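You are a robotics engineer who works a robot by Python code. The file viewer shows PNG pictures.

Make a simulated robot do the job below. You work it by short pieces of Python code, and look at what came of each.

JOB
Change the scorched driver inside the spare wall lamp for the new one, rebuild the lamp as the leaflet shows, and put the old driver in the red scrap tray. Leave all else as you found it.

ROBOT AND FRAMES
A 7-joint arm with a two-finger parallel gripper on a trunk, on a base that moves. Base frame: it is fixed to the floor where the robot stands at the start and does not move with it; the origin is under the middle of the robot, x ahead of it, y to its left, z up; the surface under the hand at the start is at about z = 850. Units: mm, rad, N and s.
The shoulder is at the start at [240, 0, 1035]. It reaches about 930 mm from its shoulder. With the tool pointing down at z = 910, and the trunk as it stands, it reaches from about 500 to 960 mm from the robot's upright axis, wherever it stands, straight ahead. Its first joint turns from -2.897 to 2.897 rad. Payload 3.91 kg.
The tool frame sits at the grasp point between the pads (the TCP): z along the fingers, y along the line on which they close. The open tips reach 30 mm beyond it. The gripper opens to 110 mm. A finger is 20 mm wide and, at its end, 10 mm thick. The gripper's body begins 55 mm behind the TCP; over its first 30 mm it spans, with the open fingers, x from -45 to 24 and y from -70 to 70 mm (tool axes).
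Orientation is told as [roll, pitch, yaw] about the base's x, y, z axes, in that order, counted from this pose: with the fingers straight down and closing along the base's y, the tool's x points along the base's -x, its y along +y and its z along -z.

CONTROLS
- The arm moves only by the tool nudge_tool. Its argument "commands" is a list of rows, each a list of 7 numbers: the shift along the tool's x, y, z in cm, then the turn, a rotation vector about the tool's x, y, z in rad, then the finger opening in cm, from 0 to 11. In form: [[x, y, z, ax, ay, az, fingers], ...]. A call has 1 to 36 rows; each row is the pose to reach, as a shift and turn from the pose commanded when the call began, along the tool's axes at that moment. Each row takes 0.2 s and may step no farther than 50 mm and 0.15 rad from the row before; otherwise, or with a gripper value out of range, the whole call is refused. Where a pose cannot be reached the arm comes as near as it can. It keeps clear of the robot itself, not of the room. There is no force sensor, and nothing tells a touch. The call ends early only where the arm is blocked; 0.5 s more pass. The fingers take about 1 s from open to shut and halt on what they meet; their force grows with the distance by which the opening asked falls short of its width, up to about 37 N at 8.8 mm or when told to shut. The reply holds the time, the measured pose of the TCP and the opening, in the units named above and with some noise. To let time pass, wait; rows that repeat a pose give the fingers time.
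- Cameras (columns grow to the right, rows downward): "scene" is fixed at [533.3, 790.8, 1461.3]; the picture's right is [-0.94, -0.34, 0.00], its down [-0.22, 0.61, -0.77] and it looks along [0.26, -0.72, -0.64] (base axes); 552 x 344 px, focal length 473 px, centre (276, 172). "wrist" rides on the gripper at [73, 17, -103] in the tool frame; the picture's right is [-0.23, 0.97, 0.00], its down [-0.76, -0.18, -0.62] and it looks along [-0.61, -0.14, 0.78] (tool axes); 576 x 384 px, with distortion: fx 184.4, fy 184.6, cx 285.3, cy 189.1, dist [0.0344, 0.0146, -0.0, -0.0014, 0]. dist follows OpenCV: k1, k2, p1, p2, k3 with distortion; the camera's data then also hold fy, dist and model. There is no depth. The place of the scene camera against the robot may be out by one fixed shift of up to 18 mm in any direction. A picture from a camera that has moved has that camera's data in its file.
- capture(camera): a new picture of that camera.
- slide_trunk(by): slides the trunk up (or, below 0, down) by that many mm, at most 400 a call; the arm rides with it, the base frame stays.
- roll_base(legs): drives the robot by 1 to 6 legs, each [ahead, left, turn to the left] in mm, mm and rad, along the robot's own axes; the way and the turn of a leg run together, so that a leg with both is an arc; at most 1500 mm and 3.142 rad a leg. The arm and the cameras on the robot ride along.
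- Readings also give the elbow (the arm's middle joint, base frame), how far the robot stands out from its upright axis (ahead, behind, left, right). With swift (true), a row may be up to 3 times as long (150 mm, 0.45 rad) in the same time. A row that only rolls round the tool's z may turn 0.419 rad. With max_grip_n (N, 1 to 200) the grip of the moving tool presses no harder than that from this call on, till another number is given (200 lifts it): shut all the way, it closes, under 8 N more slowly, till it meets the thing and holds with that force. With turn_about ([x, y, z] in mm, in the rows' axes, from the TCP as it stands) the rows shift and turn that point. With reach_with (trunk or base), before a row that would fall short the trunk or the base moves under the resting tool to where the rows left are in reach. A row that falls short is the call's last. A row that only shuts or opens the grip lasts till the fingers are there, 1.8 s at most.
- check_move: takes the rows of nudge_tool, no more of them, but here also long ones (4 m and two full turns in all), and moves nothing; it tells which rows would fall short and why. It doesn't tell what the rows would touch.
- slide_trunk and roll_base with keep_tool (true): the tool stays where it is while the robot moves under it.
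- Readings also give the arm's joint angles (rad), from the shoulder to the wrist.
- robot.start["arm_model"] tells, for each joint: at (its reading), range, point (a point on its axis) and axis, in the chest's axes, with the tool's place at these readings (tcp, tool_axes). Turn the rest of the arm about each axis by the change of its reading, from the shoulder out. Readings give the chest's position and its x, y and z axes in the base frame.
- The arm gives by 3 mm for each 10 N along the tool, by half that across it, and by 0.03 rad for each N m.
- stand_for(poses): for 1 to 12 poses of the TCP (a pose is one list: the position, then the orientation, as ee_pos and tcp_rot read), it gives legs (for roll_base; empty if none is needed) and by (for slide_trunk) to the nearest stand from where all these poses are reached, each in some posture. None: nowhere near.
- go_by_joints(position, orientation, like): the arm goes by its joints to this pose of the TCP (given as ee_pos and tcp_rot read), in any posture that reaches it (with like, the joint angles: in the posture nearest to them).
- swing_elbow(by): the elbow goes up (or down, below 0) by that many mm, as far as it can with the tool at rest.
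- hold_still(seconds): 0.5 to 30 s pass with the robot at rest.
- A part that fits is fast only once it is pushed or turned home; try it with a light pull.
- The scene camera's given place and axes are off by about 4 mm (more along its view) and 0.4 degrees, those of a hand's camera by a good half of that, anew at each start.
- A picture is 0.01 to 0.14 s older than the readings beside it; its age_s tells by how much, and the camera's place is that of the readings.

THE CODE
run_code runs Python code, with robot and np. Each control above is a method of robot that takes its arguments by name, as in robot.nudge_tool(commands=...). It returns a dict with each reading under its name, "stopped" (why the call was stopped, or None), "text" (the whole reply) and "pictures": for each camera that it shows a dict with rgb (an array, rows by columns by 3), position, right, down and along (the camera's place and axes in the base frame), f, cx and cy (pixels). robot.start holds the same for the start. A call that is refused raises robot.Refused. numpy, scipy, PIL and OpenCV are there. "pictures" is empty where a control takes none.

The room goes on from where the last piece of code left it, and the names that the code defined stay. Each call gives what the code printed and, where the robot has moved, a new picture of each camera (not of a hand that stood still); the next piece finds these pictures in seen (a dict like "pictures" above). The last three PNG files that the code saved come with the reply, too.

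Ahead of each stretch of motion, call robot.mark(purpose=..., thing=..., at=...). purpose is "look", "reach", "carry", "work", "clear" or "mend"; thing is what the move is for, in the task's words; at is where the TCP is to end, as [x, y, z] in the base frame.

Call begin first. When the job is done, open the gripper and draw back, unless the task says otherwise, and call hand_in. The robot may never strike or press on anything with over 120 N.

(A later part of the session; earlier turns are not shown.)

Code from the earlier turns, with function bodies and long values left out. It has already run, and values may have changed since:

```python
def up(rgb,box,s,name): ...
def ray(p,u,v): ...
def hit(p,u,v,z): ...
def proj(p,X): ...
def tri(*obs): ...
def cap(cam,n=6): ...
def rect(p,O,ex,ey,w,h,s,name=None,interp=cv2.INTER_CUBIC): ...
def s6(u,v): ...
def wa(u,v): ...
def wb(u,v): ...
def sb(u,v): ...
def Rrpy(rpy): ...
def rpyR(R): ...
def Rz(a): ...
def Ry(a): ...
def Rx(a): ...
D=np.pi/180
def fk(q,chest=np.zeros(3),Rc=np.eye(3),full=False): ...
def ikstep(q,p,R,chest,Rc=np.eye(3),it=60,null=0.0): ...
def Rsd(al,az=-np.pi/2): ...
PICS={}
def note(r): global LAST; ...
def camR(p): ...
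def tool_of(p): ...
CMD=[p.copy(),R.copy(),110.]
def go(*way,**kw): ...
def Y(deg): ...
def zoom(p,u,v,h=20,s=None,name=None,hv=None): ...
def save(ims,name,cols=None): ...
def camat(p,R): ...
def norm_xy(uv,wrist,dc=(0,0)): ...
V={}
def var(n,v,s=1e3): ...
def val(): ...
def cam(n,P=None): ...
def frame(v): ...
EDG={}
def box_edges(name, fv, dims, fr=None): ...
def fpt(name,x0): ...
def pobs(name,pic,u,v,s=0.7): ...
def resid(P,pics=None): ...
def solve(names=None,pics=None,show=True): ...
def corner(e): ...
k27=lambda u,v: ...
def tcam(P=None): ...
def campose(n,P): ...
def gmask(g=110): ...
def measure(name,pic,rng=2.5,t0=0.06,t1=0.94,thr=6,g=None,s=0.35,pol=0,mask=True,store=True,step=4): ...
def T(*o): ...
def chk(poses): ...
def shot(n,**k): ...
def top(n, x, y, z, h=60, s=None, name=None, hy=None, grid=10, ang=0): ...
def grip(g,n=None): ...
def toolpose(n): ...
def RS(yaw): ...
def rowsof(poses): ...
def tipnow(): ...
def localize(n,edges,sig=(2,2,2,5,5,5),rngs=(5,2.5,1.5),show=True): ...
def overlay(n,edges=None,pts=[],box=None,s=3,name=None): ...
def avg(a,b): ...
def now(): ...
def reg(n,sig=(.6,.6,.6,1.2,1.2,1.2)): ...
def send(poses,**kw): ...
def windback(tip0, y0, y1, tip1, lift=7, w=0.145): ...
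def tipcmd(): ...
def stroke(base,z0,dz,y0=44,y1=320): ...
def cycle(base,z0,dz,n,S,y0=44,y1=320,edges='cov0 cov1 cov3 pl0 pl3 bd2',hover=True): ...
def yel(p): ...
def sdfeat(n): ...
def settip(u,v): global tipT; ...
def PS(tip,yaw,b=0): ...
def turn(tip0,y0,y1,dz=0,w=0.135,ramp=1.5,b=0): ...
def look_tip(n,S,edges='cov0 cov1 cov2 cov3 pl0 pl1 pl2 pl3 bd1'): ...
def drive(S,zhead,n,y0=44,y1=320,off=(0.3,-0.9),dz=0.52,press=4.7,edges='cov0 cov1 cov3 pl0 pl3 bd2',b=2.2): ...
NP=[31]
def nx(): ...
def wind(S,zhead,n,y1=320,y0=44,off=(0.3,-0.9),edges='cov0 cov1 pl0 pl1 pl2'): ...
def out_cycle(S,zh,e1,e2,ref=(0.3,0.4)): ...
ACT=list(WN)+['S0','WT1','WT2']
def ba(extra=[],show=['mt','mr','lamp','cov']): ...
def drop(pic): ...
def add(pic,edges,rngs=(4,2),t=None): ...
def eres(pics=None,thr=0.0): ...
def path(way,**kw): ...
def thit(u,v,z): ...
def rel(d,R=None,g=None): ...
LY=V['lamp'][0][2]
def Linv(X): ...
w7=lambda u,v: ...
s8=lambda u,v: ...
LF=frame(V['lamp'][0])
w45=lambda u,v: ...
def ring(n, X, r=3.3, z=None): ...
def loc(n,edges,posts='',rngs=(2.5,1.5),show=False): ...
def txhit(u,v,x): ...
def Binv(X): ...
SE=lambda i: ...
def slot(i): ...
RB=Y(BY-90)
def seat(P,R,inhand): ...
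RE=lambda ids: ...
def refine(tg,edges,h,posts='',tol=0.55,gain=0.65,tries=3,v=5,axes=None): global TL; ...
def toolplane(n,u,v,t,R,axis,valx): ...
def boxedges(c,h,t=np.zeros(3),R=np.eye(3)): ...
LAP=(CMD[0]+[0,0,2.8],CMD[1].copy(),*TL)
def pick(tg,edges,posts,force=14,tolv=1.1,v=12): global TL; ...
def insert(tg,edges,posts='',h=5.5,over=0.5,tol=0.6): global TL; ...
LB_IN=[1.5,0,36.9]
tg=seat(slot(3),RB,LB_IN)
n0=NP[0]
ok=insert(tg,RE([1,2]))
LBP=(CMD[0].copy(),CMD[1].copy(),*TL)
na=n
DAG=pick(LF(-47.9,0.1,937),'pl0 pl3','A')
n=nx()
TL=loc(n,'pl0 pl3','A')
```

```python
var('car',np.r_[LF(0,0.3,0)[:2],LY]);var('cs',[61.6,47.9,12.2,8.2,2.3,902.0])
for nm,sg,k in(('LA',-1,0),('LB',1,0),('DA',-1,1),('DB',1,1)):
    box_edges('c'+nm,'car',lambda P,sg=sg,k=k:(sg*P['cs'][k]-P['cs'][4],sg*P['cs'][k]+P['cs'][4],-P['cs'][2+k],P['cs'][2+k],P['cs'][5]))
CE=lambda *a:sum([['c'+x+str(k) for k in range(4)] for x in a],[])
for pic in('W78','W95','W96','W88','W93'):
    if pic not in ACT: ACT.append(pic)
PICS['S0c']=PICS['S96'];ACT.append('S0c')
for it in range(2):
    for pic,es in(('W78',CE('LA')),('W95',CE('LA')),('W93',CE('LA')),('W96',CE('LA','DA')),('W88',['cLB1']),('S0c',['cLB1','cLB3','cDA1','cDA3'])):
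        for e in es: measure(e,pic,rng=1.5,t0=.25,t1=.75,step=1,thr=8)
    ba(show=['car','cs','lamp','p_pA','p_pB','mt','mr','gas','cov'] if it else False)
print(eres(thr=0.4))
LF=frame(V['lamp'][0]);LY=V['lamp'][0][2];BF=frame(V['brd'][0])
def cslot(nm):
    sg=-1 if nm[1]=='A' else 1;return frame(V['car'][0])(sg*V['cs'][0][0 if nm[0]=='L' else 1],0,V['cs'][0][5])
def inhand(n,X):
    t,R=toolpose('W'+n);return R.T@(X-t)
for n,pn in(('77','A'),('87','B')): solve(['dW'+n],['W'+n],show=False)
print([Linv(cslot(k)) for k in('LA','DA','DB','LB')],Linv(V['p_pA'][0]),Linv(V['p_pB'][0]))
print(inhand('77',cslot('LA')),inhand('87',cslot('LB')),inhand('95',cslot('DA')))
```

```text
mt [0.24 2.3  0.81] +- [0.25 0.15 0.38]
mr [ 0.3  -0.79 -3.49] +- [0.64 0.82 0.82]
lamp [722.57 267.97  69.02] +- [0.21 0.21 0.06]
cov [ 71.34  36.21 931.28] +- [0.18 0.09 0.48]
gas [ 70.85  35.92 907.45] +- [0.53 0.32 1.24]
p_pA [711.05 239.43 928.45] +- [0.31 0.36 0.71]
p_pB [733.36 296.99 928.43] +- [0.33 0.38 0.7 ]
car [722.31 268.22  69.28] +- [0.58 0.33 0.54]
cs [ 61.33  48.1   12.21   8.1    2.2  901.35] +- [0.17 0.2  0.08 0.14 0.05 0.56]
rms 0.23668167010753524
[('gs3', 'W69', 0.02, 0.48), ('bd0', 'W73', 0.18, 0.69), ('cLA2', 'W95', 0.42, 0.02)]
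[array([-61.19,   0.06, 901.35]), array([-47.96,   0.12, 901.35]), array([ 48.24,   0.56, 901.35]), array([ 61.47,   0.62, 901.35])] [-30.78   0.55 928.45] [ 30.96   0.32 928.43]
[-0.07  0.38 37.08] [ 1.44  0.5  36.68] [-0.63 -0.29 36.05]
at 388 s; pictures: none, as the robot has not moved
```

```python
import inspect
print(list(EDG.keys()))
print({k:np.round(v[0],2) for k,v in V.items() if not k.startswith('d')})
for i in range(1,5): print(i,slot(i))
print(LAP,LBP)
save([overlay('W96',s=2,box=(0,0,576,384))],'a.png')
save([overlay('S96',s=2)],'b.png')
print(sorted(PICS.keys()))
```

```text
['cov0', 'cov1', 'cov2', 'cov3', 'pl0', 'pl1', 'pl2', 'pl3', 'bd0', 'bd1', 'bd2', 'bd3', 'fLa', 'fLb', 'fLt', 'fRa', 'fRb', 'fRt', 'gs0', 'gs1', 'gs2', 'gs3', 's1_0', 's1_1', 's1_2', 's1_3', 's2_0', 's2_1', 's2_2', 's2_3', 's3_0', 's3_1', 's3_2', 's3_3', 's4_0', 's4_1', 's4_2', 's4_3', 'cLA0', 'cLA1', 'cLA2', 'cLA3', 'cLB0', 'cLB1', 'cLB2', 'cLB3', 'cDA0', 'cDA1', 'cDA2', 'cDA3', 'cDB0', 'cDB1', 'cDB2', 'cDB3']
{'mt': array([0.24, 2.3 , 0.81]), 'mr': array([ 0.3 , -0.79, -3.49]), 'st': array([ -1.54,   7.41, -12.57]), 'sr': array([-1.52, -2.05,  4.97]), 'lamp': array([722.57, 267.97,  69.02]), 'cov': array([ 71.34,  36.21, 931.28]), 'pl': array([119.28,  79.18, 869.24]), 'brd': array([ 808.46, -166.38,   91.47]), 'bd': array([229.58, 179.51, 858.09]), 'p_sA': array([711.07, 239.24, 935.12]), 'p_sB': array([733.4 , 297.48, 934.69]), 'fing': array([55.78,  9.81, 29.55]), 'p_sl1': array([693.95,   0.5 , 866.55]), 'p_sl2': array([695.68, -59.93, 866.23]), 'p_sl3': array([ 697.61, -129.79,  866.56]), 'p_sl4': array([ 699.67, -199.5 ,  866.51]), 'p_hA': array([ 772.35, -327.5 ,  878.47]), 'p_hB': array([ 771.23, -287.98,  878.02]), 'gas': array([ 70.85,  35.92, 907.45]), 'gpose': array([722.14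, 267.59,  69.  ]), 'p_pA': array([711.05, 239.43, 928.45]), 'p_pB': array([733.36, 296.99, 928.43]), 'slu': array([169.82, 109.7 ,  39.79, -29.91]), 'slv': array([109.89, 866.62]), 'sld': array([ 8.63, 12.64,  2.77]), 'car': array([722.31, 268.22,  69.28]), 'cs': array([ 61.33,  48.1 ,  12.21,   8.1 ,   2.2 , 901.35])}
1 [694.24   0.56 866.62]
2 [695.79 -59.55 866.62]
3 [ 697.58 -129.43  866.62]
4 [ 699.38 -199.11  866.62]
(array([ 700.51, -200.16,  902.72]), array([[-1.  , -0.03,  0.  ],
       [-0.03,  1.  ,  0.  ],
       [ 0.  ,  0.  , -1.  ]]), array([ 699.99, -199.96,  903.75]), array([[-1.  , -0.03, -0.  ],
       [-0.03,  1.  , -0.  ],
       [ 0.  , -0.  , -1.  ]])) (array([ 699.94, -130.36,  903.36]), array([[-1.  , -0.03,  0.  ],
       [-0.03,  1.  ,  0.  ],
       [ 0.  ,  0.  , -1.  ]]), array([ 699.75, -129.59,  904.29]), array([[-1.  , -0.02,  0.  ],
       [-0.02,  1.  ,  0.  ],
       [-0.  ,  0.  , -1.  ]]))
['S0', 'S0b', 'S0c', 'S1', 'S10', 'S11', 'S12', 'S13', 'S14', 'S15', 'S16', 'S16h', 'S17', 'S17h', 'S18', 'S19', 'S2', 'S20', 'S21', 'S22', 'S23', 'S24', 'S25', 'S26', 'S27', 'S28', 'S29', 'S3', 'S30', 'S31', 'S32', 'S33', 'S34', 'S35', 'S36', 'S37', 'S38', 'S39', 'S4', 'S40', 'S41', 'S42', 'S43', 'S44', 'S45', 'S46', 'S47', 'S48', 'S49', 'S5', 'S50', 'S51', 'S52', 'S53', 'S54', 'S55', 'S56', 'S57', 'S58', 'S59', 'S6', 'S60', 'S61', 'S62', 'S63', 'S64', 'S65', 'S66', 'S67', 'S68', 'S69', 'S7', 'S70', 'S71', 'S72', 'S73', 'S75', 'S76', 'S77', 'S78', 'S79', 'S8', 'S80', 'S81', 'S82', 'S83', 'S85', 'S86', 'S87', 'S88', 'S89', 'S9', 'S90', 'S91', 'S93', 'S94', 'S95', 'S96', 'Sx', 'W0', 'W1', 'W10', 'W11', 'W12', 'W13', 'W14', 'W15', 'W16', 'W17', 'W18', 'W19', 'W2', 'W20', 'W21', 'W22', 'W23', 'W24', 'W25', 'W26', 'W27', 'W28', 'W29', 'W3', 'W30', 'W31',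 'W32', 'W33', 'W34', 'W35', 'W36', 'W37', 'W38', 'W39', 'W4', 'W40', 'W41', 'W42', 'W43', 'W44', 'W45', 'W46', 'W47', 'W48', 'W49', 'W5', 'W50', 'W51', 'W52', 'W53', 'W54', 'W55', 'W56', 'W57', 'W58', 'W59', 'W6', 'W60', 'W61', 'W62', 'W63', 'W64', 'W65', 'W66', 'W67', 'W68', 'W69', 'W7', 'W70', 'W71', 'W72', 'W73', 'W74', 'W75', 'W76', 'W77', 'W78', 'W79', 'W8', 'W80', 'W81', 'W82', 'W83', 'W84', 'W85', 'W86', 'W87', 'W88', 'W89', 'W9', 'W90', 'W91', 'W92', 'W93', 'W94', 'W95', 'W96', 'WT1', 'WT2']
at 388 s; pictures: a.png, b.png
```

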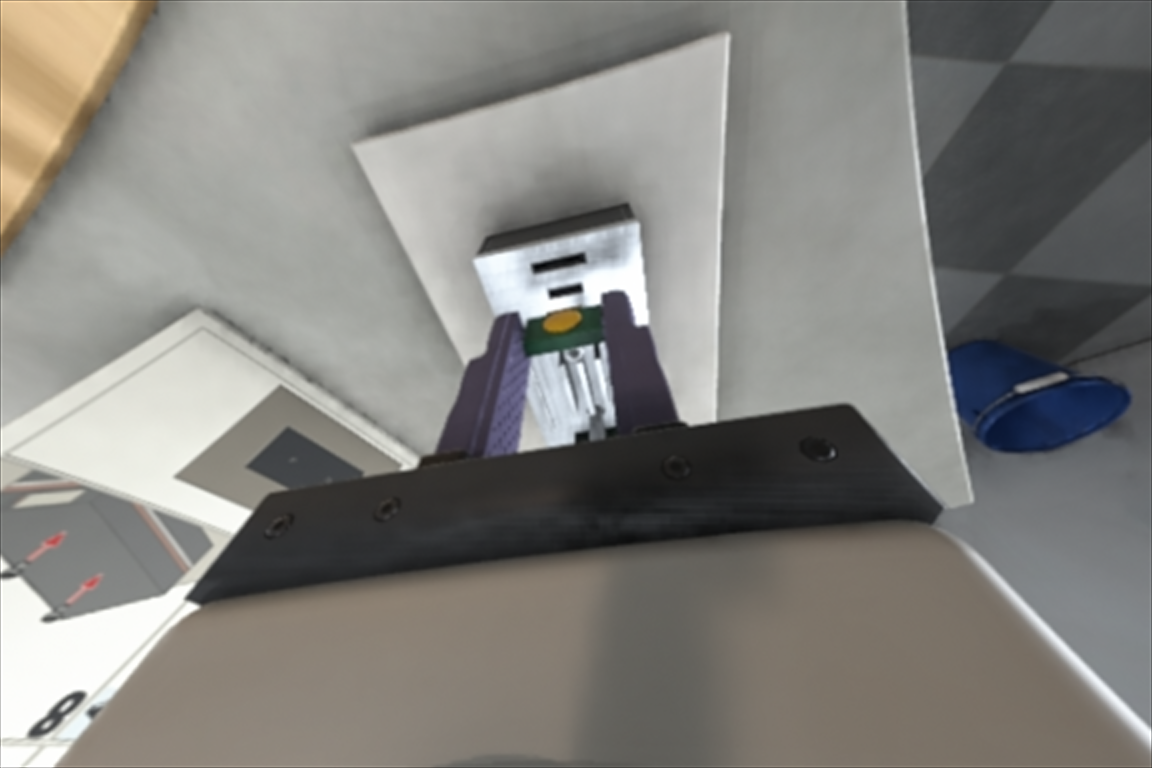

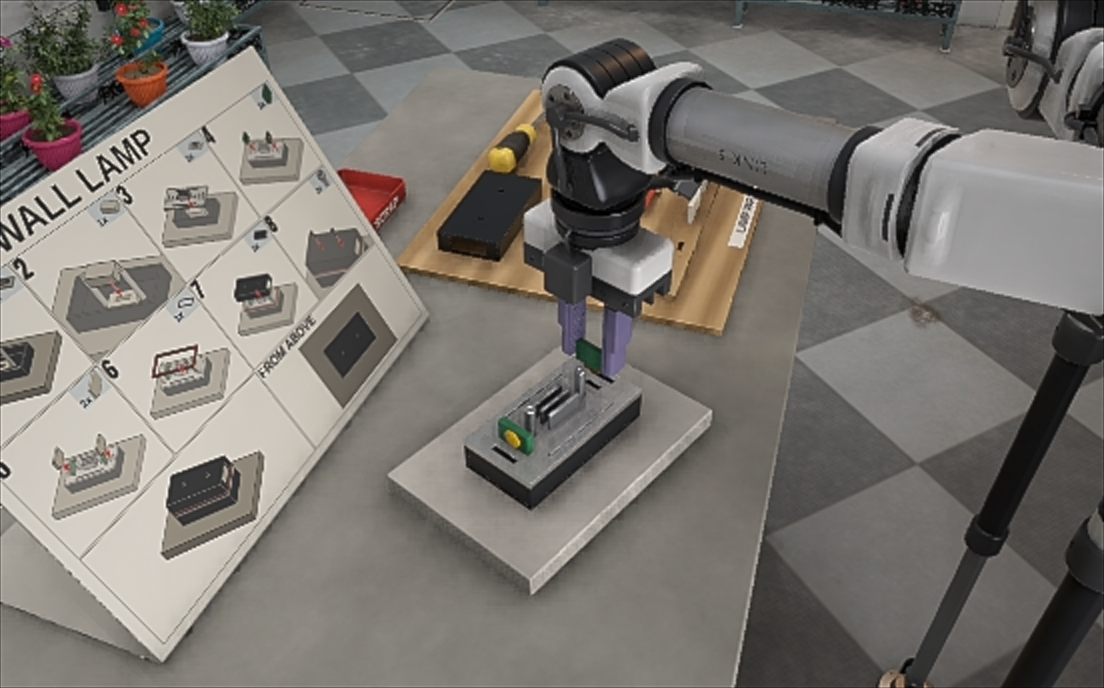

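```python
tg=seat(slot(2),RB,[-0.6,0,36.1]);print(tg)
robot.mark(purpose='carry',thing='first LED board to the slot rack',at=tg.tolist())
go(rel([0,0,25]),(tg+[0,25,70],RB,0),(tg+[0.3,-0.7,9],RB,0),blend=[20,30])
n=nx();shot(n);TL=loc(n,RE([1])+' bd1');print(tg-TL[0])
save([overlay('W'+n,(RE([1,2])+' bd1').split(),s=2)],'a.png')
```

```text
[695.19 -59.56 902.72]
t 390.9 ee [694.0, -59.9, 911.7] rot [-0.006, 0.001, 0.023] grip 31.3 q [-1.011, 1.653, 1.721, 2.421, 1.63, 1.403, 1.712] stopped None
 tcp [693.69 -59.51 911.86] err [-1.79  0.75  0.14] rot err mrad [-6.06  0.32 -3.15] elbow [596.7, 285.6, 1176.8]
 loc 97 [693.07 -59.87 911.83] lamp [-316.68  -89.81  911.83] rpy [-0.35  0.03  1.26] d [-0.62 -0.36 -0.02] rms 0.17
[ 2.12  0.31 -9.12]
at 391 s; pictures: scene, wrist, a.png
```

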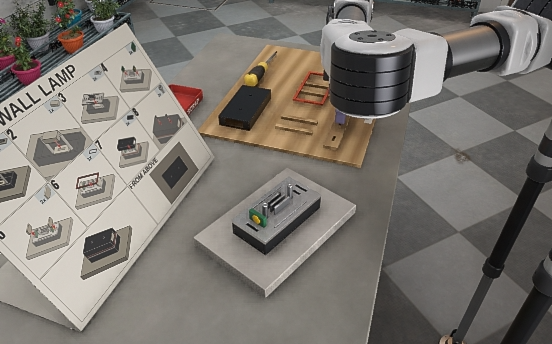

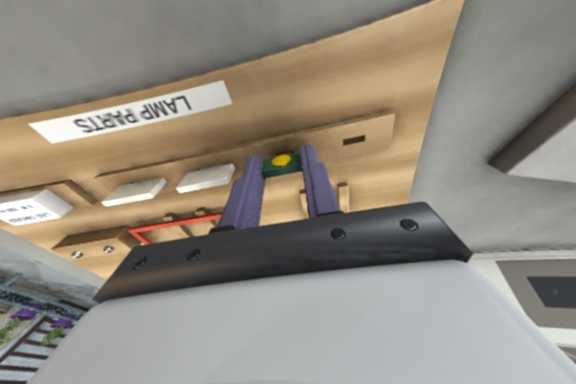

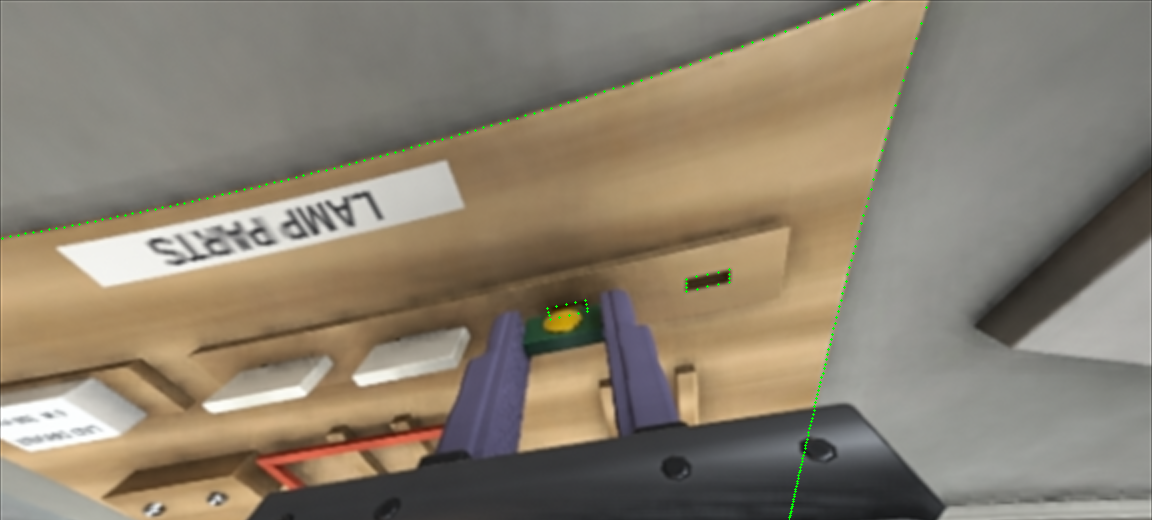

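```python
ok=insert(tg,RE([1])+' bd1');print(ok,CMD[0],TL[0])
save([overlay('W'+str(NP[0]-1),None,s=4,box=(200,100,400,230))],'a.png')
```

```text
t 391.8 ee [695.6, -59.1, 908.4] rot [-0.006, 0.001, 0.023] grip 31.3 q [-1.011, 1.648, 1.733, 2.41, 1.639, 1.398, 1.721] stopped None
 tcp [695.95 -58.72 907.77] err [-0.91  1.34 -0.33] rot err mrad [-6.97  0.36 -2.72] elbow [600.2, 285.4, 1173.3]
 loc 98 [696.24 -58.7  908.07] lamp [-314.45  -92.35  908.07] rpy [-0.39  0.02  1.29] d [0.29 0.02 0.3 ] rms 0.18
  left [-1.06 -0.86  0.15]
t 392.1 ee [696.1, -59.3, 909.5] rot [-0.006, 0.001, 0.023] grip 31.3 q [-1.009, 1.649, 1.731, 2.41, 1.639, 1.4, 1.717] stopped None
 tcp [696.22 -59.35 908.42] err [0.05 1.27 0.32] rot err mrad [-5.54  0.65 -2.3 ] elbow [601.7, 283.3, 1175.7]
 loc 99 [696.08 -59.44 908.27] lamp [-315.2   -92.46  908.27] rpy [-0.32  0.04  1.31] d [-0.14 -0.1  -0.16] rms 0.14
  left [-0.89 -0.12 -0.05]
t 392.6 ee [694.8, -60.5, 908.4] rot [-0.006, -0.001, 0.023] grip 31.3 q [-1.009, 1.649, 1.731, 2.414, 1.639, 1.4, 1.716] stopped None
 tcp [695.43 -59.75 908.13] err [-0.16  0.87  0.03] rot err mrad [-5.94 -1.03 -3.11] elbow [601.7, 283.3, 1175.7]
 loc 100 [695.17 -59.63 908.2 ] lamp [-315.7   -91.68  908.2 ] rpy [-0.34 -0.05  1.28] d [-0.26  0.12  0.07] rms 0.15
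  left [0.01 0.06 0.02]
t 393.6 ee [694.3, -60.6, 902.8] rot [-0.004, -0.001, 0.023] grip 31.3 q [-1.005, 1.642, 1.749, 2.41, 1.656, 1.393, 1.714] stopped None
 tcp [694.42 -59.82 903.17] err [-1.17  0.8   1.04] rot err mrad [-4.09 -0.32 -2.49] elbow [600.3, 284.8, 1170.4]
 loc 101 [694.95 -59.66 902.54] lamp [-315.8   -91.48  902.54] rpy [-0.25 -0.02  1.3 ] d [ 0.53  0.16 -0.63] rms 0.13
  seated? [0.24 0.09 0.18]
True [695.6  -60.62 902.12] [694.95 -59.66 902.54]
at 394 s; pictures: scene, wrist, a.png
```

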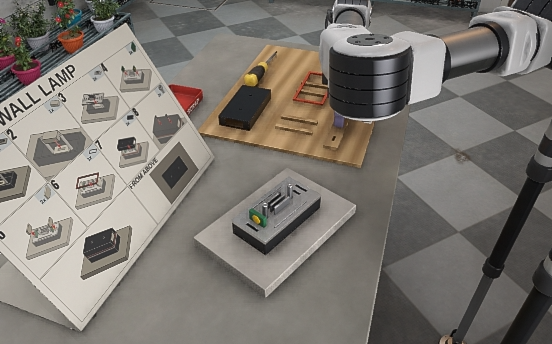

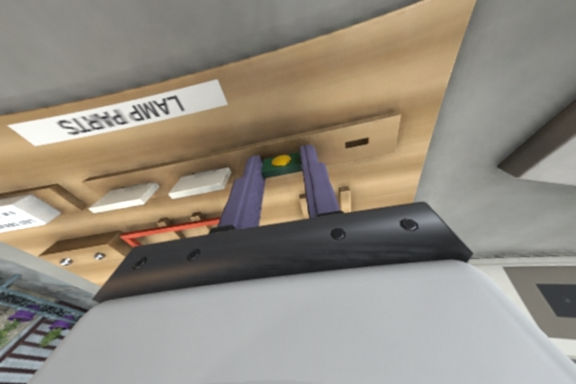

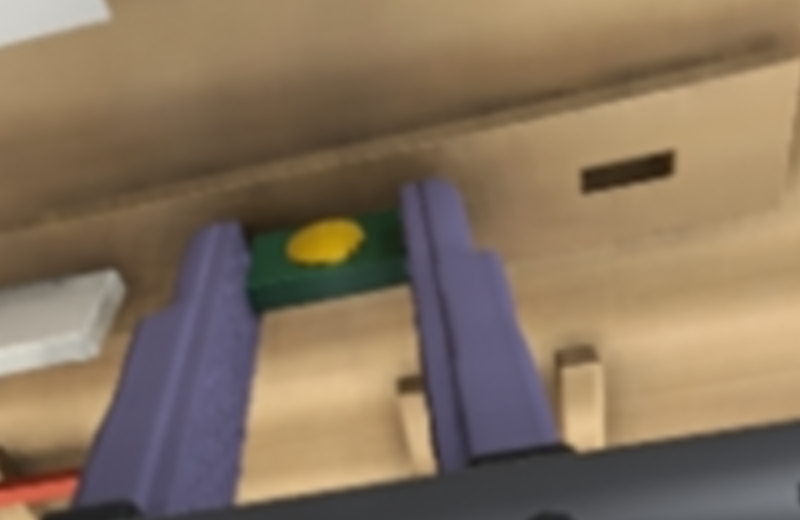

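```python
DAP=(CMD[0].copy(),CMD[1].copy(),*TL)
robot.mark(purpose='clear',thing='first LED board',at=(CMD[0]+[0,0,30]).tolist())
grip(45)
tg=LF(48.1,0.4,937.3);RL=Y(LY) if LY>6.3 else Y(LY/D)
print(rpyR(RL)/D, rpyR(DAG[1])/D)
robot.mark(purpose='reach',thing='second LED board',at=tg.tolist())
go(rel([0,0,85]),(tg+[-5,-30,55],DAG[1],45),(tg+[0,-0.8,24],DAG[1],45),blend=[30,25])
n=nx();shot(n);TL=loc(n,'pl0 pl1',posts='B');print(tg-TL[0])
save([overlay('W'+n,'pl0 pl1'.split()+CE('LB','DB'),s=4,box=(180,90,400,240))],'a.png')
```

```text
t 394.4 ee [694.4, -60.6, 902.7] rot [-0.004, -0.001, 0.023] grip 45.3 q [-1.005, 1.642, 1.749, 2.41, 1.656, 1.393, 1.714] stopped None
 tcp [694.53 -59.81 903.12] err [-1.07  0.81  1.  ] rot err mrad [-4.01 -0.42 -2.56] elbow [600.3, 284.8, 1170.4]
[ 0.    0.   69.02] [ 0.  0. 69.]
t 397.6 ee [740.1, 313.4, 961.4] rot [-0.001, 0.002, 1.202] grip 45.3 q [-1.667, 1.691, 1.613, 1.897, 1.47, 1.494, 1.716] stopped None
 tcp [739.97 313.04 960.75] err [ 0.55  0.81 -0.55] rot err mrad [-1.93  1.18 -2.33] elbow [380.9, 359.4, 1188.1]
 loc 102 [739.36 313.19 960.85] lamp [ 48.23   0.51 960.85] rpy [ 0.02  0.12 68.87] d [-0.61  0.15  0.11] rms 0.16
[  0.06  -0.16 -23.55]
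at 398 s; pictures: scene, wrist, a.png
```

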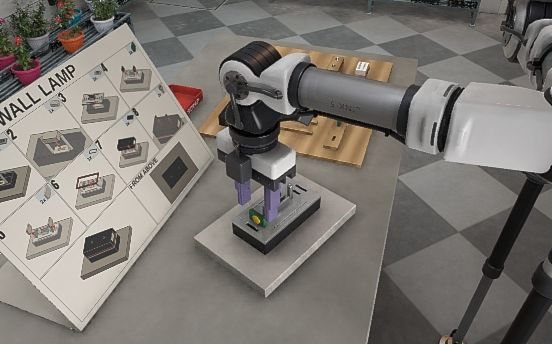

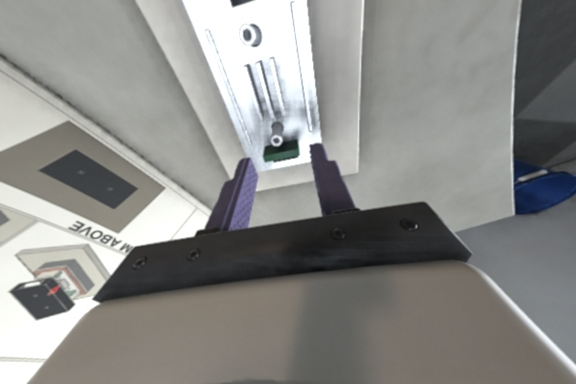

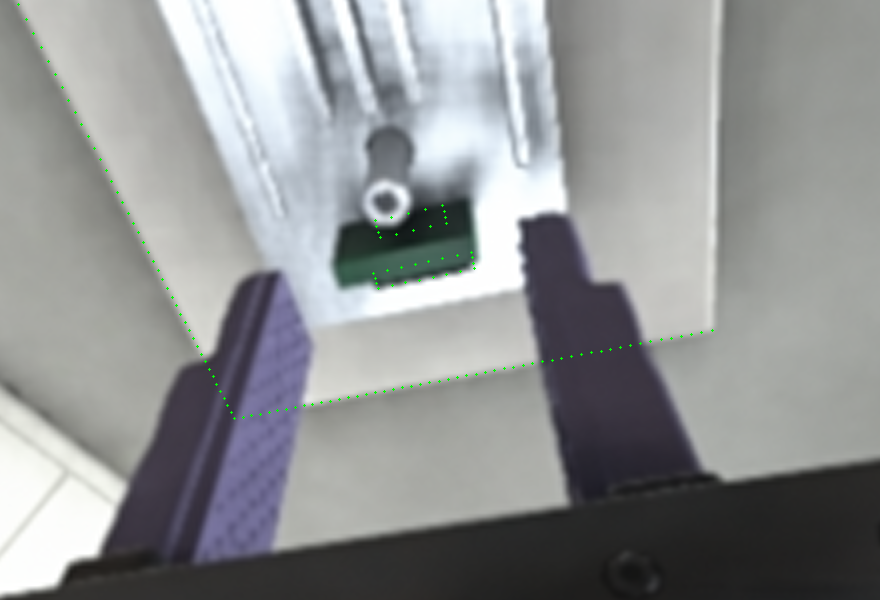

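```python
DBG=pick(tg,'pl0 pl1','B');print(DBG)
nb=DBG[-1];ih=inhand(nb,cslot('DB'));print('inhand',ih)
robot.mark(purpose='carry',thing='second LED board to the slot rack',at=seat(slot(1),RB,ih).tolist())
go(rel([0,0,22]),v=8)
n=nx();shot(n);TL=loc(n,'pl0 pl1',posts='B')
save([overlay('W'+nb,CE('LB','DB'),s=4,box=(200,100,380,230)),overlay('W'+n,CE('LB','DB'),s=4,box=(200,100,380,230))],'a.png')
```

```text
t 398.7 ee [737.7, 313.8, 937.2] rot [-0.001, 0.0, 1.202] grip 45.3 q [-1.662, 1.663, 1.655, 1.897, 1.51, 1.463, 1.71] stopped None
 tcp [738.91 314.11 937.12] err [-0.51  1.88 -0.63] rot err mrad [-0.34 -0.06 -2.25] elbow [379.4, 358.1, 1178.5]
 loc 103 [739.23 313.24 936.86] lamp [ 48.24   0.65 936.86] rpy [-0.02  0.04 68.88] d [ 0.32 -0.86 -0.26] rms 0.09
  left (tool) [ 0.14 -0.25 -0.44]
t 400.7 ee [737.8, 313.6, 937.3] rot [-0.001, 0.001, 1.201] grip 31.1 q [-1.662, 1.663, 1.655, 1.897, 1.51, 1.463, 1.71] stopped None
 tcp [739.04 313.91 937.24] err [-0.38  1.68 -0.51] rot err mrad [-0.74 -0.09 -2.92] elbow [379.4, 358.1, 1178.5]
 loc 104 [739.36 312.98 936.97] lamp [ 48.04   0.44 936.97] rpy [-0.02  0.05 68.83] d [ 0.32 -0.92 -0.27] rms 0.1
(array([739.42, 312.23, 937.75]), array([[-0.36, -0.93,  0.  ],
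       [-0.93,  0.36,  0.  ],
       [ 0.  ,  0.  , -1.  ]]), array([739.36, 312.98, 936.97]), array([[-0.36, -0.93,  0.  ],
       [-0.93,  0.36, -0.  ],
       [ 0.  , -0.  , -1.  ]]), '104')
inhand [-0.23  0.13 35.62]
t 402.0 ee [738.7, 314.3, 959.0] rot [-0.001, -0.003, 1.204] grip 31.1 q [-1.665, 1.691, 1.616, 1.899, 1.471, 1.489, 1.714] stopped None
 tcp [739.36 313.41 959.21] err [-0.06  1.18 -0.54] rot err mrad [ 1.7  -0.55 -0.53] elbow [382.7, 358.9, 1186.6]
 loc 105 [739.51 312.87 959.22] lamp [ 47.99   0.26 959.22] rpy [-0.   -0.1  68.97] d [ 0.15 -0.54  0.01] rms 0.09
at 402 s; pictures: scene, wrist, a.png
```

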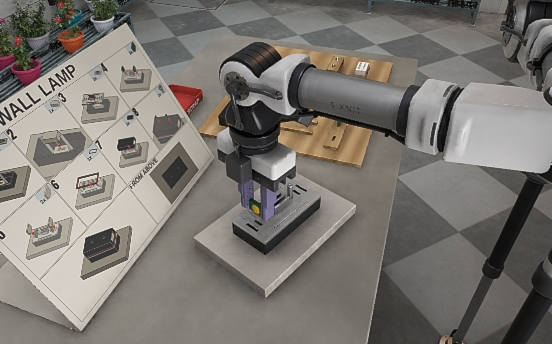

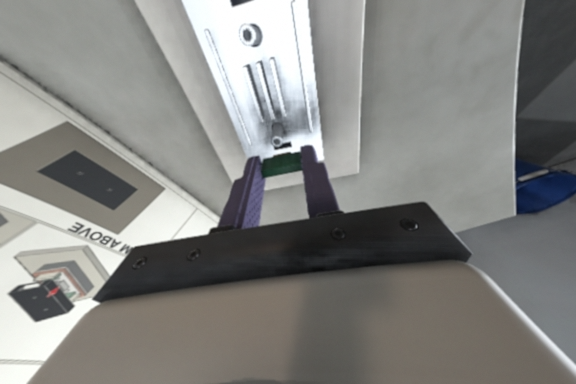

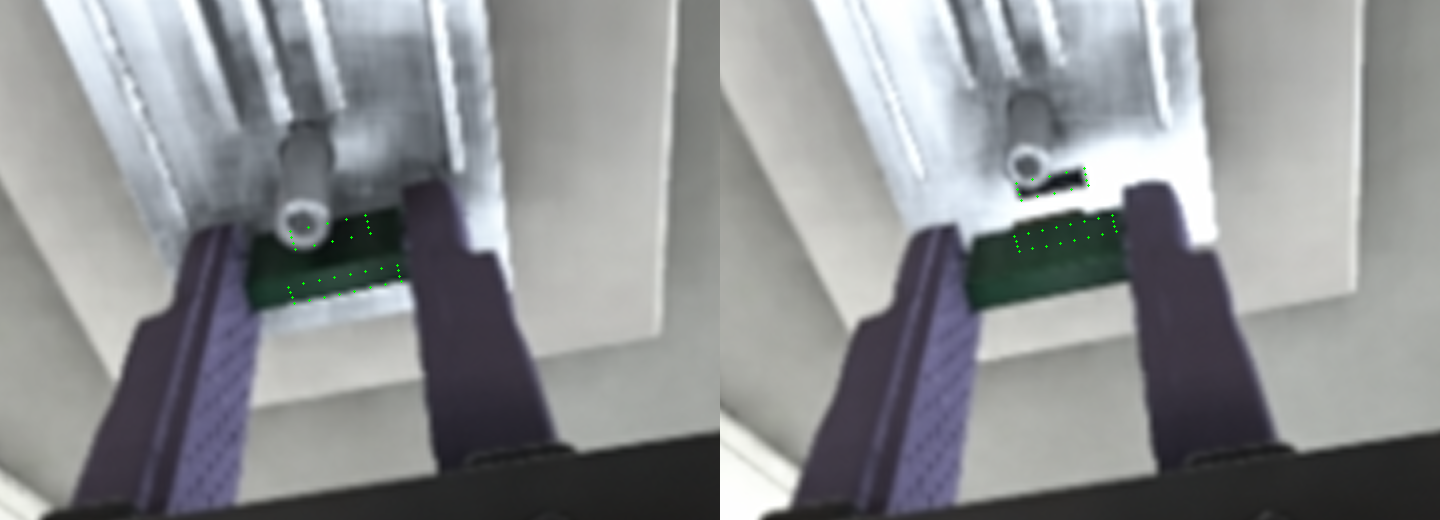

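```python
tg=seat(slot(1),RB,[-0.25,0.1,35.7]);print(tg)
go(rel([0,0,30]),(tg+[0,15,80],RB,0),(tg+[0.8,-0.9,30],RB,0),(tg+[0.8,-0.9,7],RB,0),blend=[20,30,5])
n=nx();shot(n);TL=loc(n,'bd2 bd1');print(tg-TL[0])
save([overlay('W'+n,(RE([1])+' bd1').split(),s=2)],'a.png')
```

```text
[693.99   0.45 902.32]
t 405.1 ee [694.2, -0.4, 908.2] rot [0.003, -0.005, 0.03] grip 31.1 q [-1.201, 1.655, 1.721, 2.431, 1.634, 1.41, 1.883] stopped None
 tcp [695.35  -0.48 908.37] err [ 0.55 -0.03 -0.94] rot err mrad [ 2.57 -4.36  4.72] elbow [542.0, 321.8, 1174.6]
 loc 106 [695.04  -0.19 908.45] lamp [-260.25  -70.28  908.45] rpy [ 0.15 -0.25  1.69] d [-0.31  0.28  0.07] rms 0.13
[-1.04  0.65 -6.13]
at 405 s; pictures: scene, wrist, a.png
```

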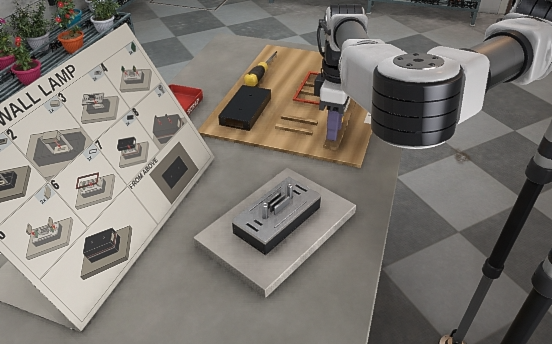

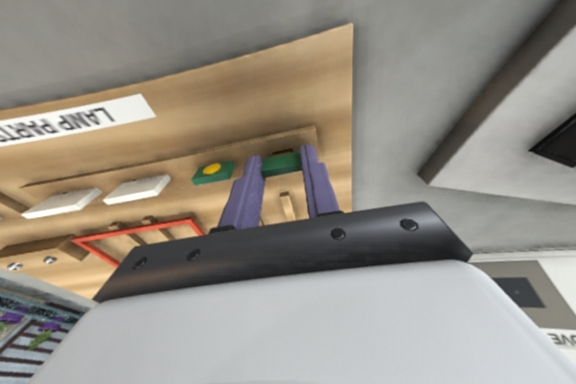

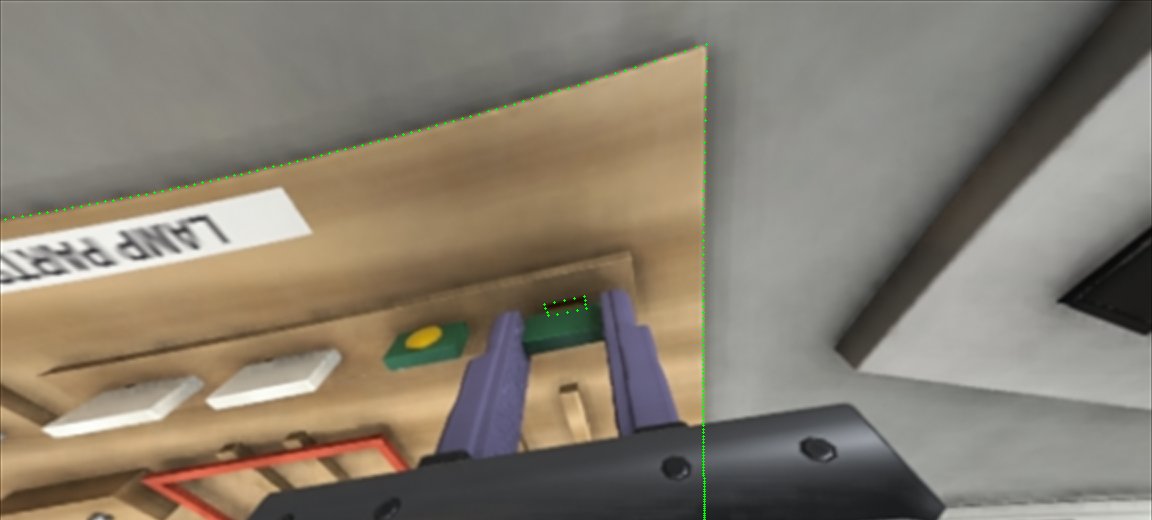

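```python
ok=insert(tg,'bd2 bd1');print(ok,CMD[0],TL[0])
save([overlay('W'+str(NP[0]-1),None,s=4,box=(200,100,400,230))],'a.png')
```

```text
t 405.6 ee [694.4, 1.5, 907.9] rot [0.003, -0.005, 0.03] grip 31.1 q [-1.204, 1.655, 1.721, 2.433, 1.635, 1.408, 1.885] stopped None
 tcp [695.23   1.29 907.59] err [ 1.11  1.31 -1.1 ] rot err mrad [ 3.23 -3.4   3.27] elbow [540.0, 322.5, 1172.6]
 loc 107 [694.89   0.97 907.51] lamp [-259.22  -69.72  907.51] rpy [ 0.18 -0.2   1.65] d [-0.34 -0.31 -0.09] rms 0.11
  left [-0.89 -0.52  0.31]
t 406.1 ee [692.4, 1.3, 909.0] rot [0.003, -0.005, 0.03] grip 31.1 q [-1.206, 1.656, 1.719, 2.436, 1.632, 1.41, 1.881] stopped None
 tcp [693.45   0.58 908.88] err [-0.08  0.94  0.19] rot err mrad [ 3.04 -4.52  4.14] elbow [540.0, 322.5, 1172.6]
 loc 108 [693.76   0.56 908.88] lamp [-260.    -68.82  908.88] rpy [ 0.17 -0.27  1.67] d [ 0.31 -0.02  0.  ] rms 0.14
  left [ 0.23 -0.11 -1.06]
t 407.4 ee [693.7, 1.8, 902.1] rot [0.001, -0.007, 0.029] grip 31.1 q [-1.206, 1.63, 1.744, 2.436, 1.672, 1.412, 1.88] stopped None
 tcp [693.69   0.74 901.59] err [ 0.16  1.1  -0.03] rot err mrad [ 1.1  -6.89  3.74] elbow [539.1, 321.1, 1164.8]
 loc 109 [693.46   0.29 901.46] lamp [-260.36  -68.64  901.46] rpy [ 0.05 -0.4   1.65] d [-0.23 -0.45 -0.13] rms 0.11
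  seated? [0.53 0.16 0.86]
True [693.53  -0.36 901.63] [693.46   0.29 901.46]
at 407 s; pictures: scene, wrist, a.png
```

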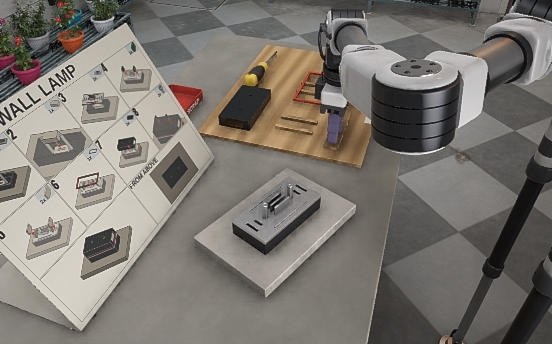

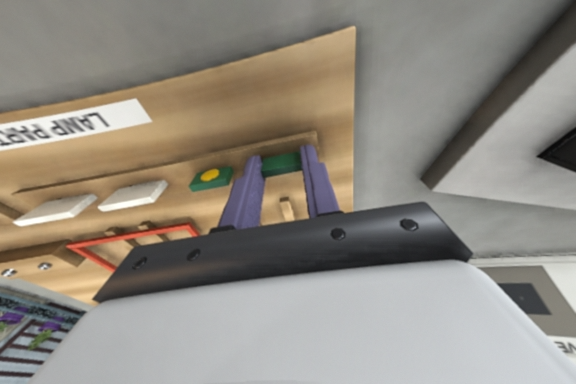

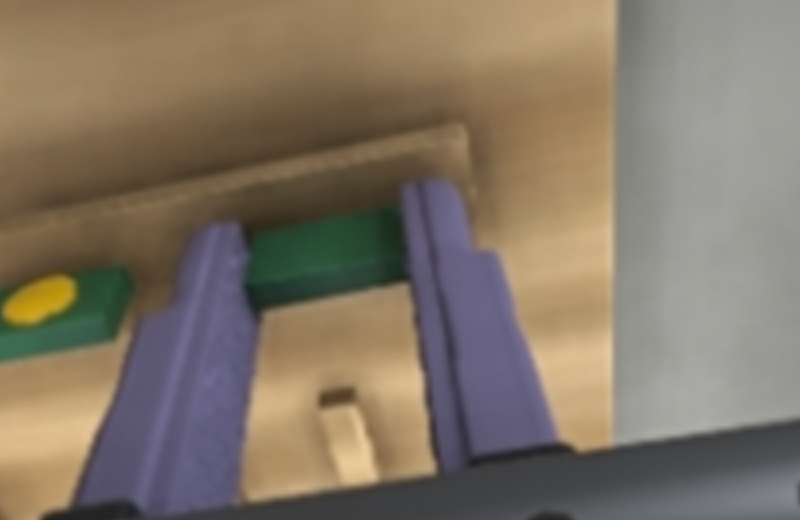

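```python
DBP=(CMD[0].copy(),CMD[1].copy(),*TL)
robot.mark(purpose='clear',thing='second LED board',at=(CMD[0]+[0,0,30]).tolist())
grip(43)
tg=LF(0,0.3,933.3)
robot.mark(purpose='reach',thing='carrier',at=tg.tolist())
go(rel([0,0,85]),(tg+[-5,-30,60],DAG[1],31),(tg+[0,-0.8,30],DAG[1],31),blend=[30,25])
n=nx();shot(n);TL=loc(n,'pl0 pl1 pl3',posts='AB');print(tg-TL[0])
save([overlay('W'+n,'pl0 pl1 pl3'.split()+CE('LA','DA'),s=4,box=(180,40,400,240))],'a.png')
```

```text
t 408.4 ee [691.7, 0.4, 902.0] rot [-0.002, 0.002, 0.029] grip 43.3 q [-1.206, 1.628, 1.744, 2.433, 1.663, 1.414, 1.883] stopped None
 tcp [692.46   0.56 902.31] err [-1.07  0.92  0.69] rot err mrad [-1.77  1.66  3.01] elbow [539.4, 322.7, 1163.5]
t 411.7 ee [721.3, 269.3, 962.0] rot [0.004, 0.001, 1.204] grip 31.2 q [-1.686, 1.709, 1.614, 2.046, 1.466, 1.475, 1.587] stopped None
 tcp [722.28 269.36 962.23] err [-0.02  2.09 -1.07] rot err mrad [ 0.61  3.04 -0.07] elbow [374.1, 357.9, 1200.7]
 loc 110 [721.84 268.1  961.56] lamp [ -0.14   0.73 961.56] rpy [ 0.17  0.05 68.99] d [-0.44 -1.26 -0.67] rms 0.19
[  0.46  -0.02 -28.26]
at 412 s; pictures: scene, wrist, a.png
```

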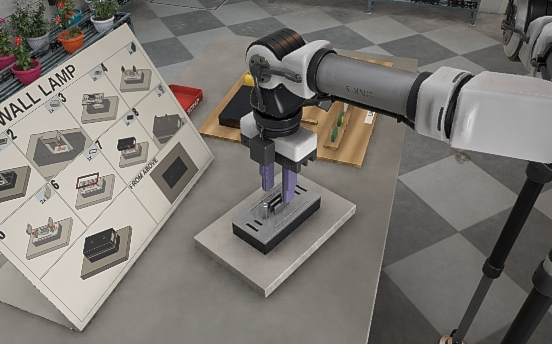

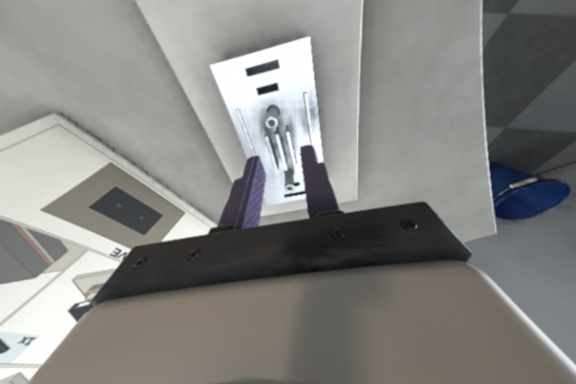

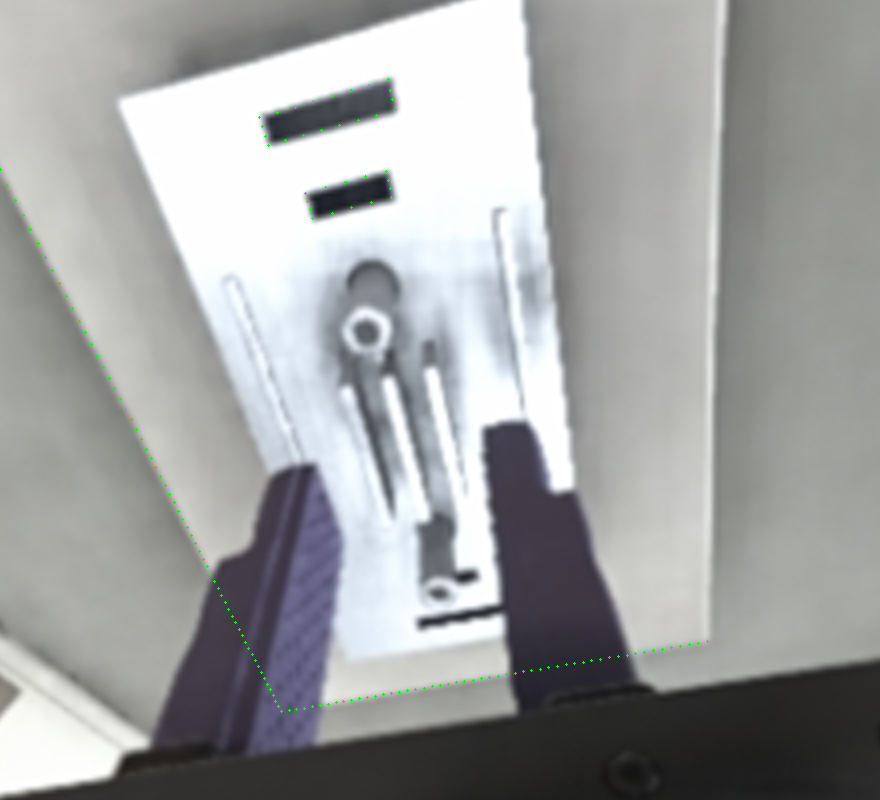

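```python
CAG=pick(tg,'pl0 pl1 pl3','A',force=25);print(CAG)
robot.mark(purpose='carry',thing='carrier to the rails on the parts board',at=[785.3,-27,905])
go(rel([0,0,12]),v=3)
n=nx();shot(n);TL=loc(n,'pl0 pl1 pl3',posts='A')
save([overlay('W'+CAG[-1],CE('LA','DA'),s=3,box=(160,20,400,240)),overlay('W'+n,CE('LA','DA'),s=3,box=(160,20,400,240))],'a.png')
```

```text
t 413.0 ee [722.1, 267.8, 935.0] rot [0.004, 0.003, 1.204] grip 31.2 q [-1.681, 1.681, 1.653, 2.047, 1.51, 1.452, 1.58] stopped None
 tcp [722.5  267.9  934.83] err [-0.07  0.62 -0.21] rot err mrad [ 0.72  4.89 -0.5 ] elbow [377.0, 358.6, 1182.2]
 loc 111 [722.   267.45 934.78] lamp [ -0.69   0.35 934.78] rpy [ 0.26  0.07 68.98] d [-0.5  -0.45 -0.05] rms 0.13
  left (tool) [-0.69 -0.06  1.48]
t 414.5 ee [722.1, 267.6, 935.0] rot [-0.002, -0.006, 1.202] grip 20.4 q [-1.684, 1.681, 1.653, 2.054, 1.517, 1.447, 1.578] stopped None
 tcp [722.03 267.18 934.97] err [-0.54 -0.1  -0.07] rot err mrad [ 4.42 -3.03 -1.01] elbow [372.8, 361.0, 1180.2]
 loc 112 [721.93 267.07 934.96] lamp [ -1.08   0.28 934.96] rpy [-0.07 -0.29 68.95] d [-0.1  -0.11 -0.01] rms 0.08
(array([722.57, 267.28, 935.04]), array([[-0.36, -0.93,  0.  ],
       [-0.93,  0.36,  0.  ],
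       [ 0.  ,  0.  , -1.  ]]), array([721.93, 267.07, 934.96]), array([[-0.36, -0.93,  0.  ],
       [-0.93,  0.36,  0.  ],
       [-0.01, -0.  , -1.  ]]), '112')
t 416.0 ee [721.3, 267.3, 946.5] rot [-0.002, -0.006, 1.202] grip 20.4 q [-1.686, 1.695, 1.63, 2.051, 1.492, 1.461, 1.581] stopped None
 tcp [722.54 267.46 946.51] err [-0.03  0.19 -0.53] rot err mrad [ 4.47 -2.81 -1.55] elbow [372.3, 357.5, 1187.5]
 loc 113 [722.52 267.66 946.61] lamp [ -0.31  -0.06 946.61] rpy [-0.06 -0.29 68.92] d [-0.02  0.2   0.1 ] rms 0.12
at 416 s; pictures: scene, wrist, a.png
```

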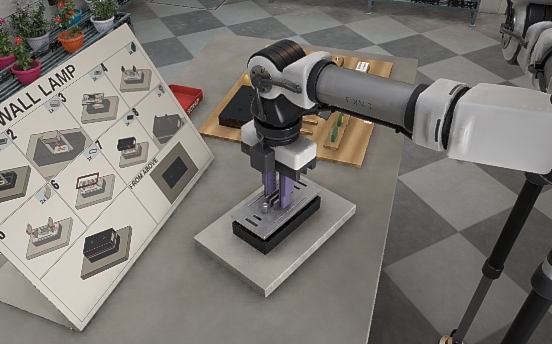

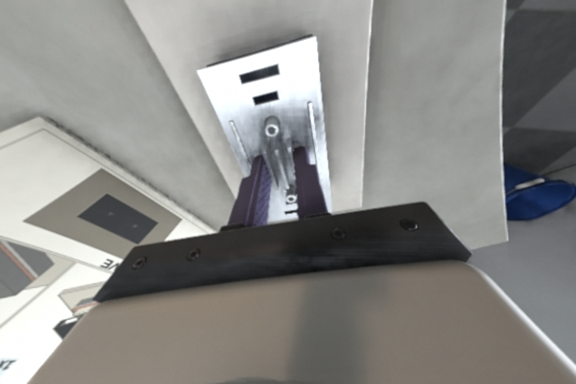

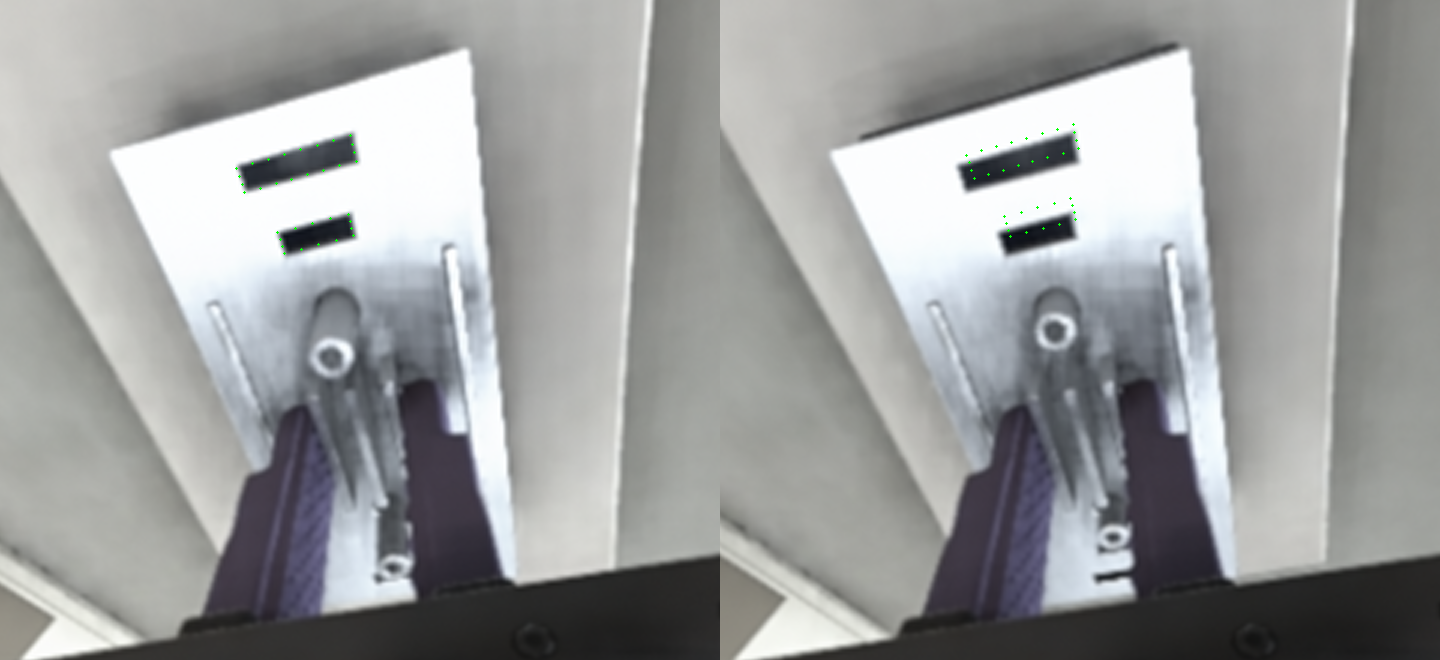

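```python
go(rel([0,0,30]),v=6)
n=nx();shot(n);TL=loc(n,'pl0 pl1 pl3')
print(Linv(TL[0]))
save([overlay('W'+n,None,s=3,box=(160,20,400,240)),zoom(PICS['S'+n],277,205,55,6)],'a.png')
```

```text
t 417.7 ee [724.0, 269.1, 977.9] rot [-0.002, -0.006, 1.202] grip 20.4 q [-1.695, 1.731, 1.571, 2.046, 1.433, 1.496, 1.592] stopped None
 tcp [723.13 268.96 976.69] err [ 0.57  1.68 -0.35] rot err mrad [ 4.05 -2.85 -0.6 ] elbow [370.1, 355.8, 1204.5]
 loc 114 [722.43 268.79 976.02] lamp [  0.71   0.43 976.02] rpy [-0.05 -0.25 68.96] d [-0.7  -0.17 -0.66] rms 0.16
[  0.71   0.43 976.02]
at 418 s; pictures: scene, wrist, a.png
```

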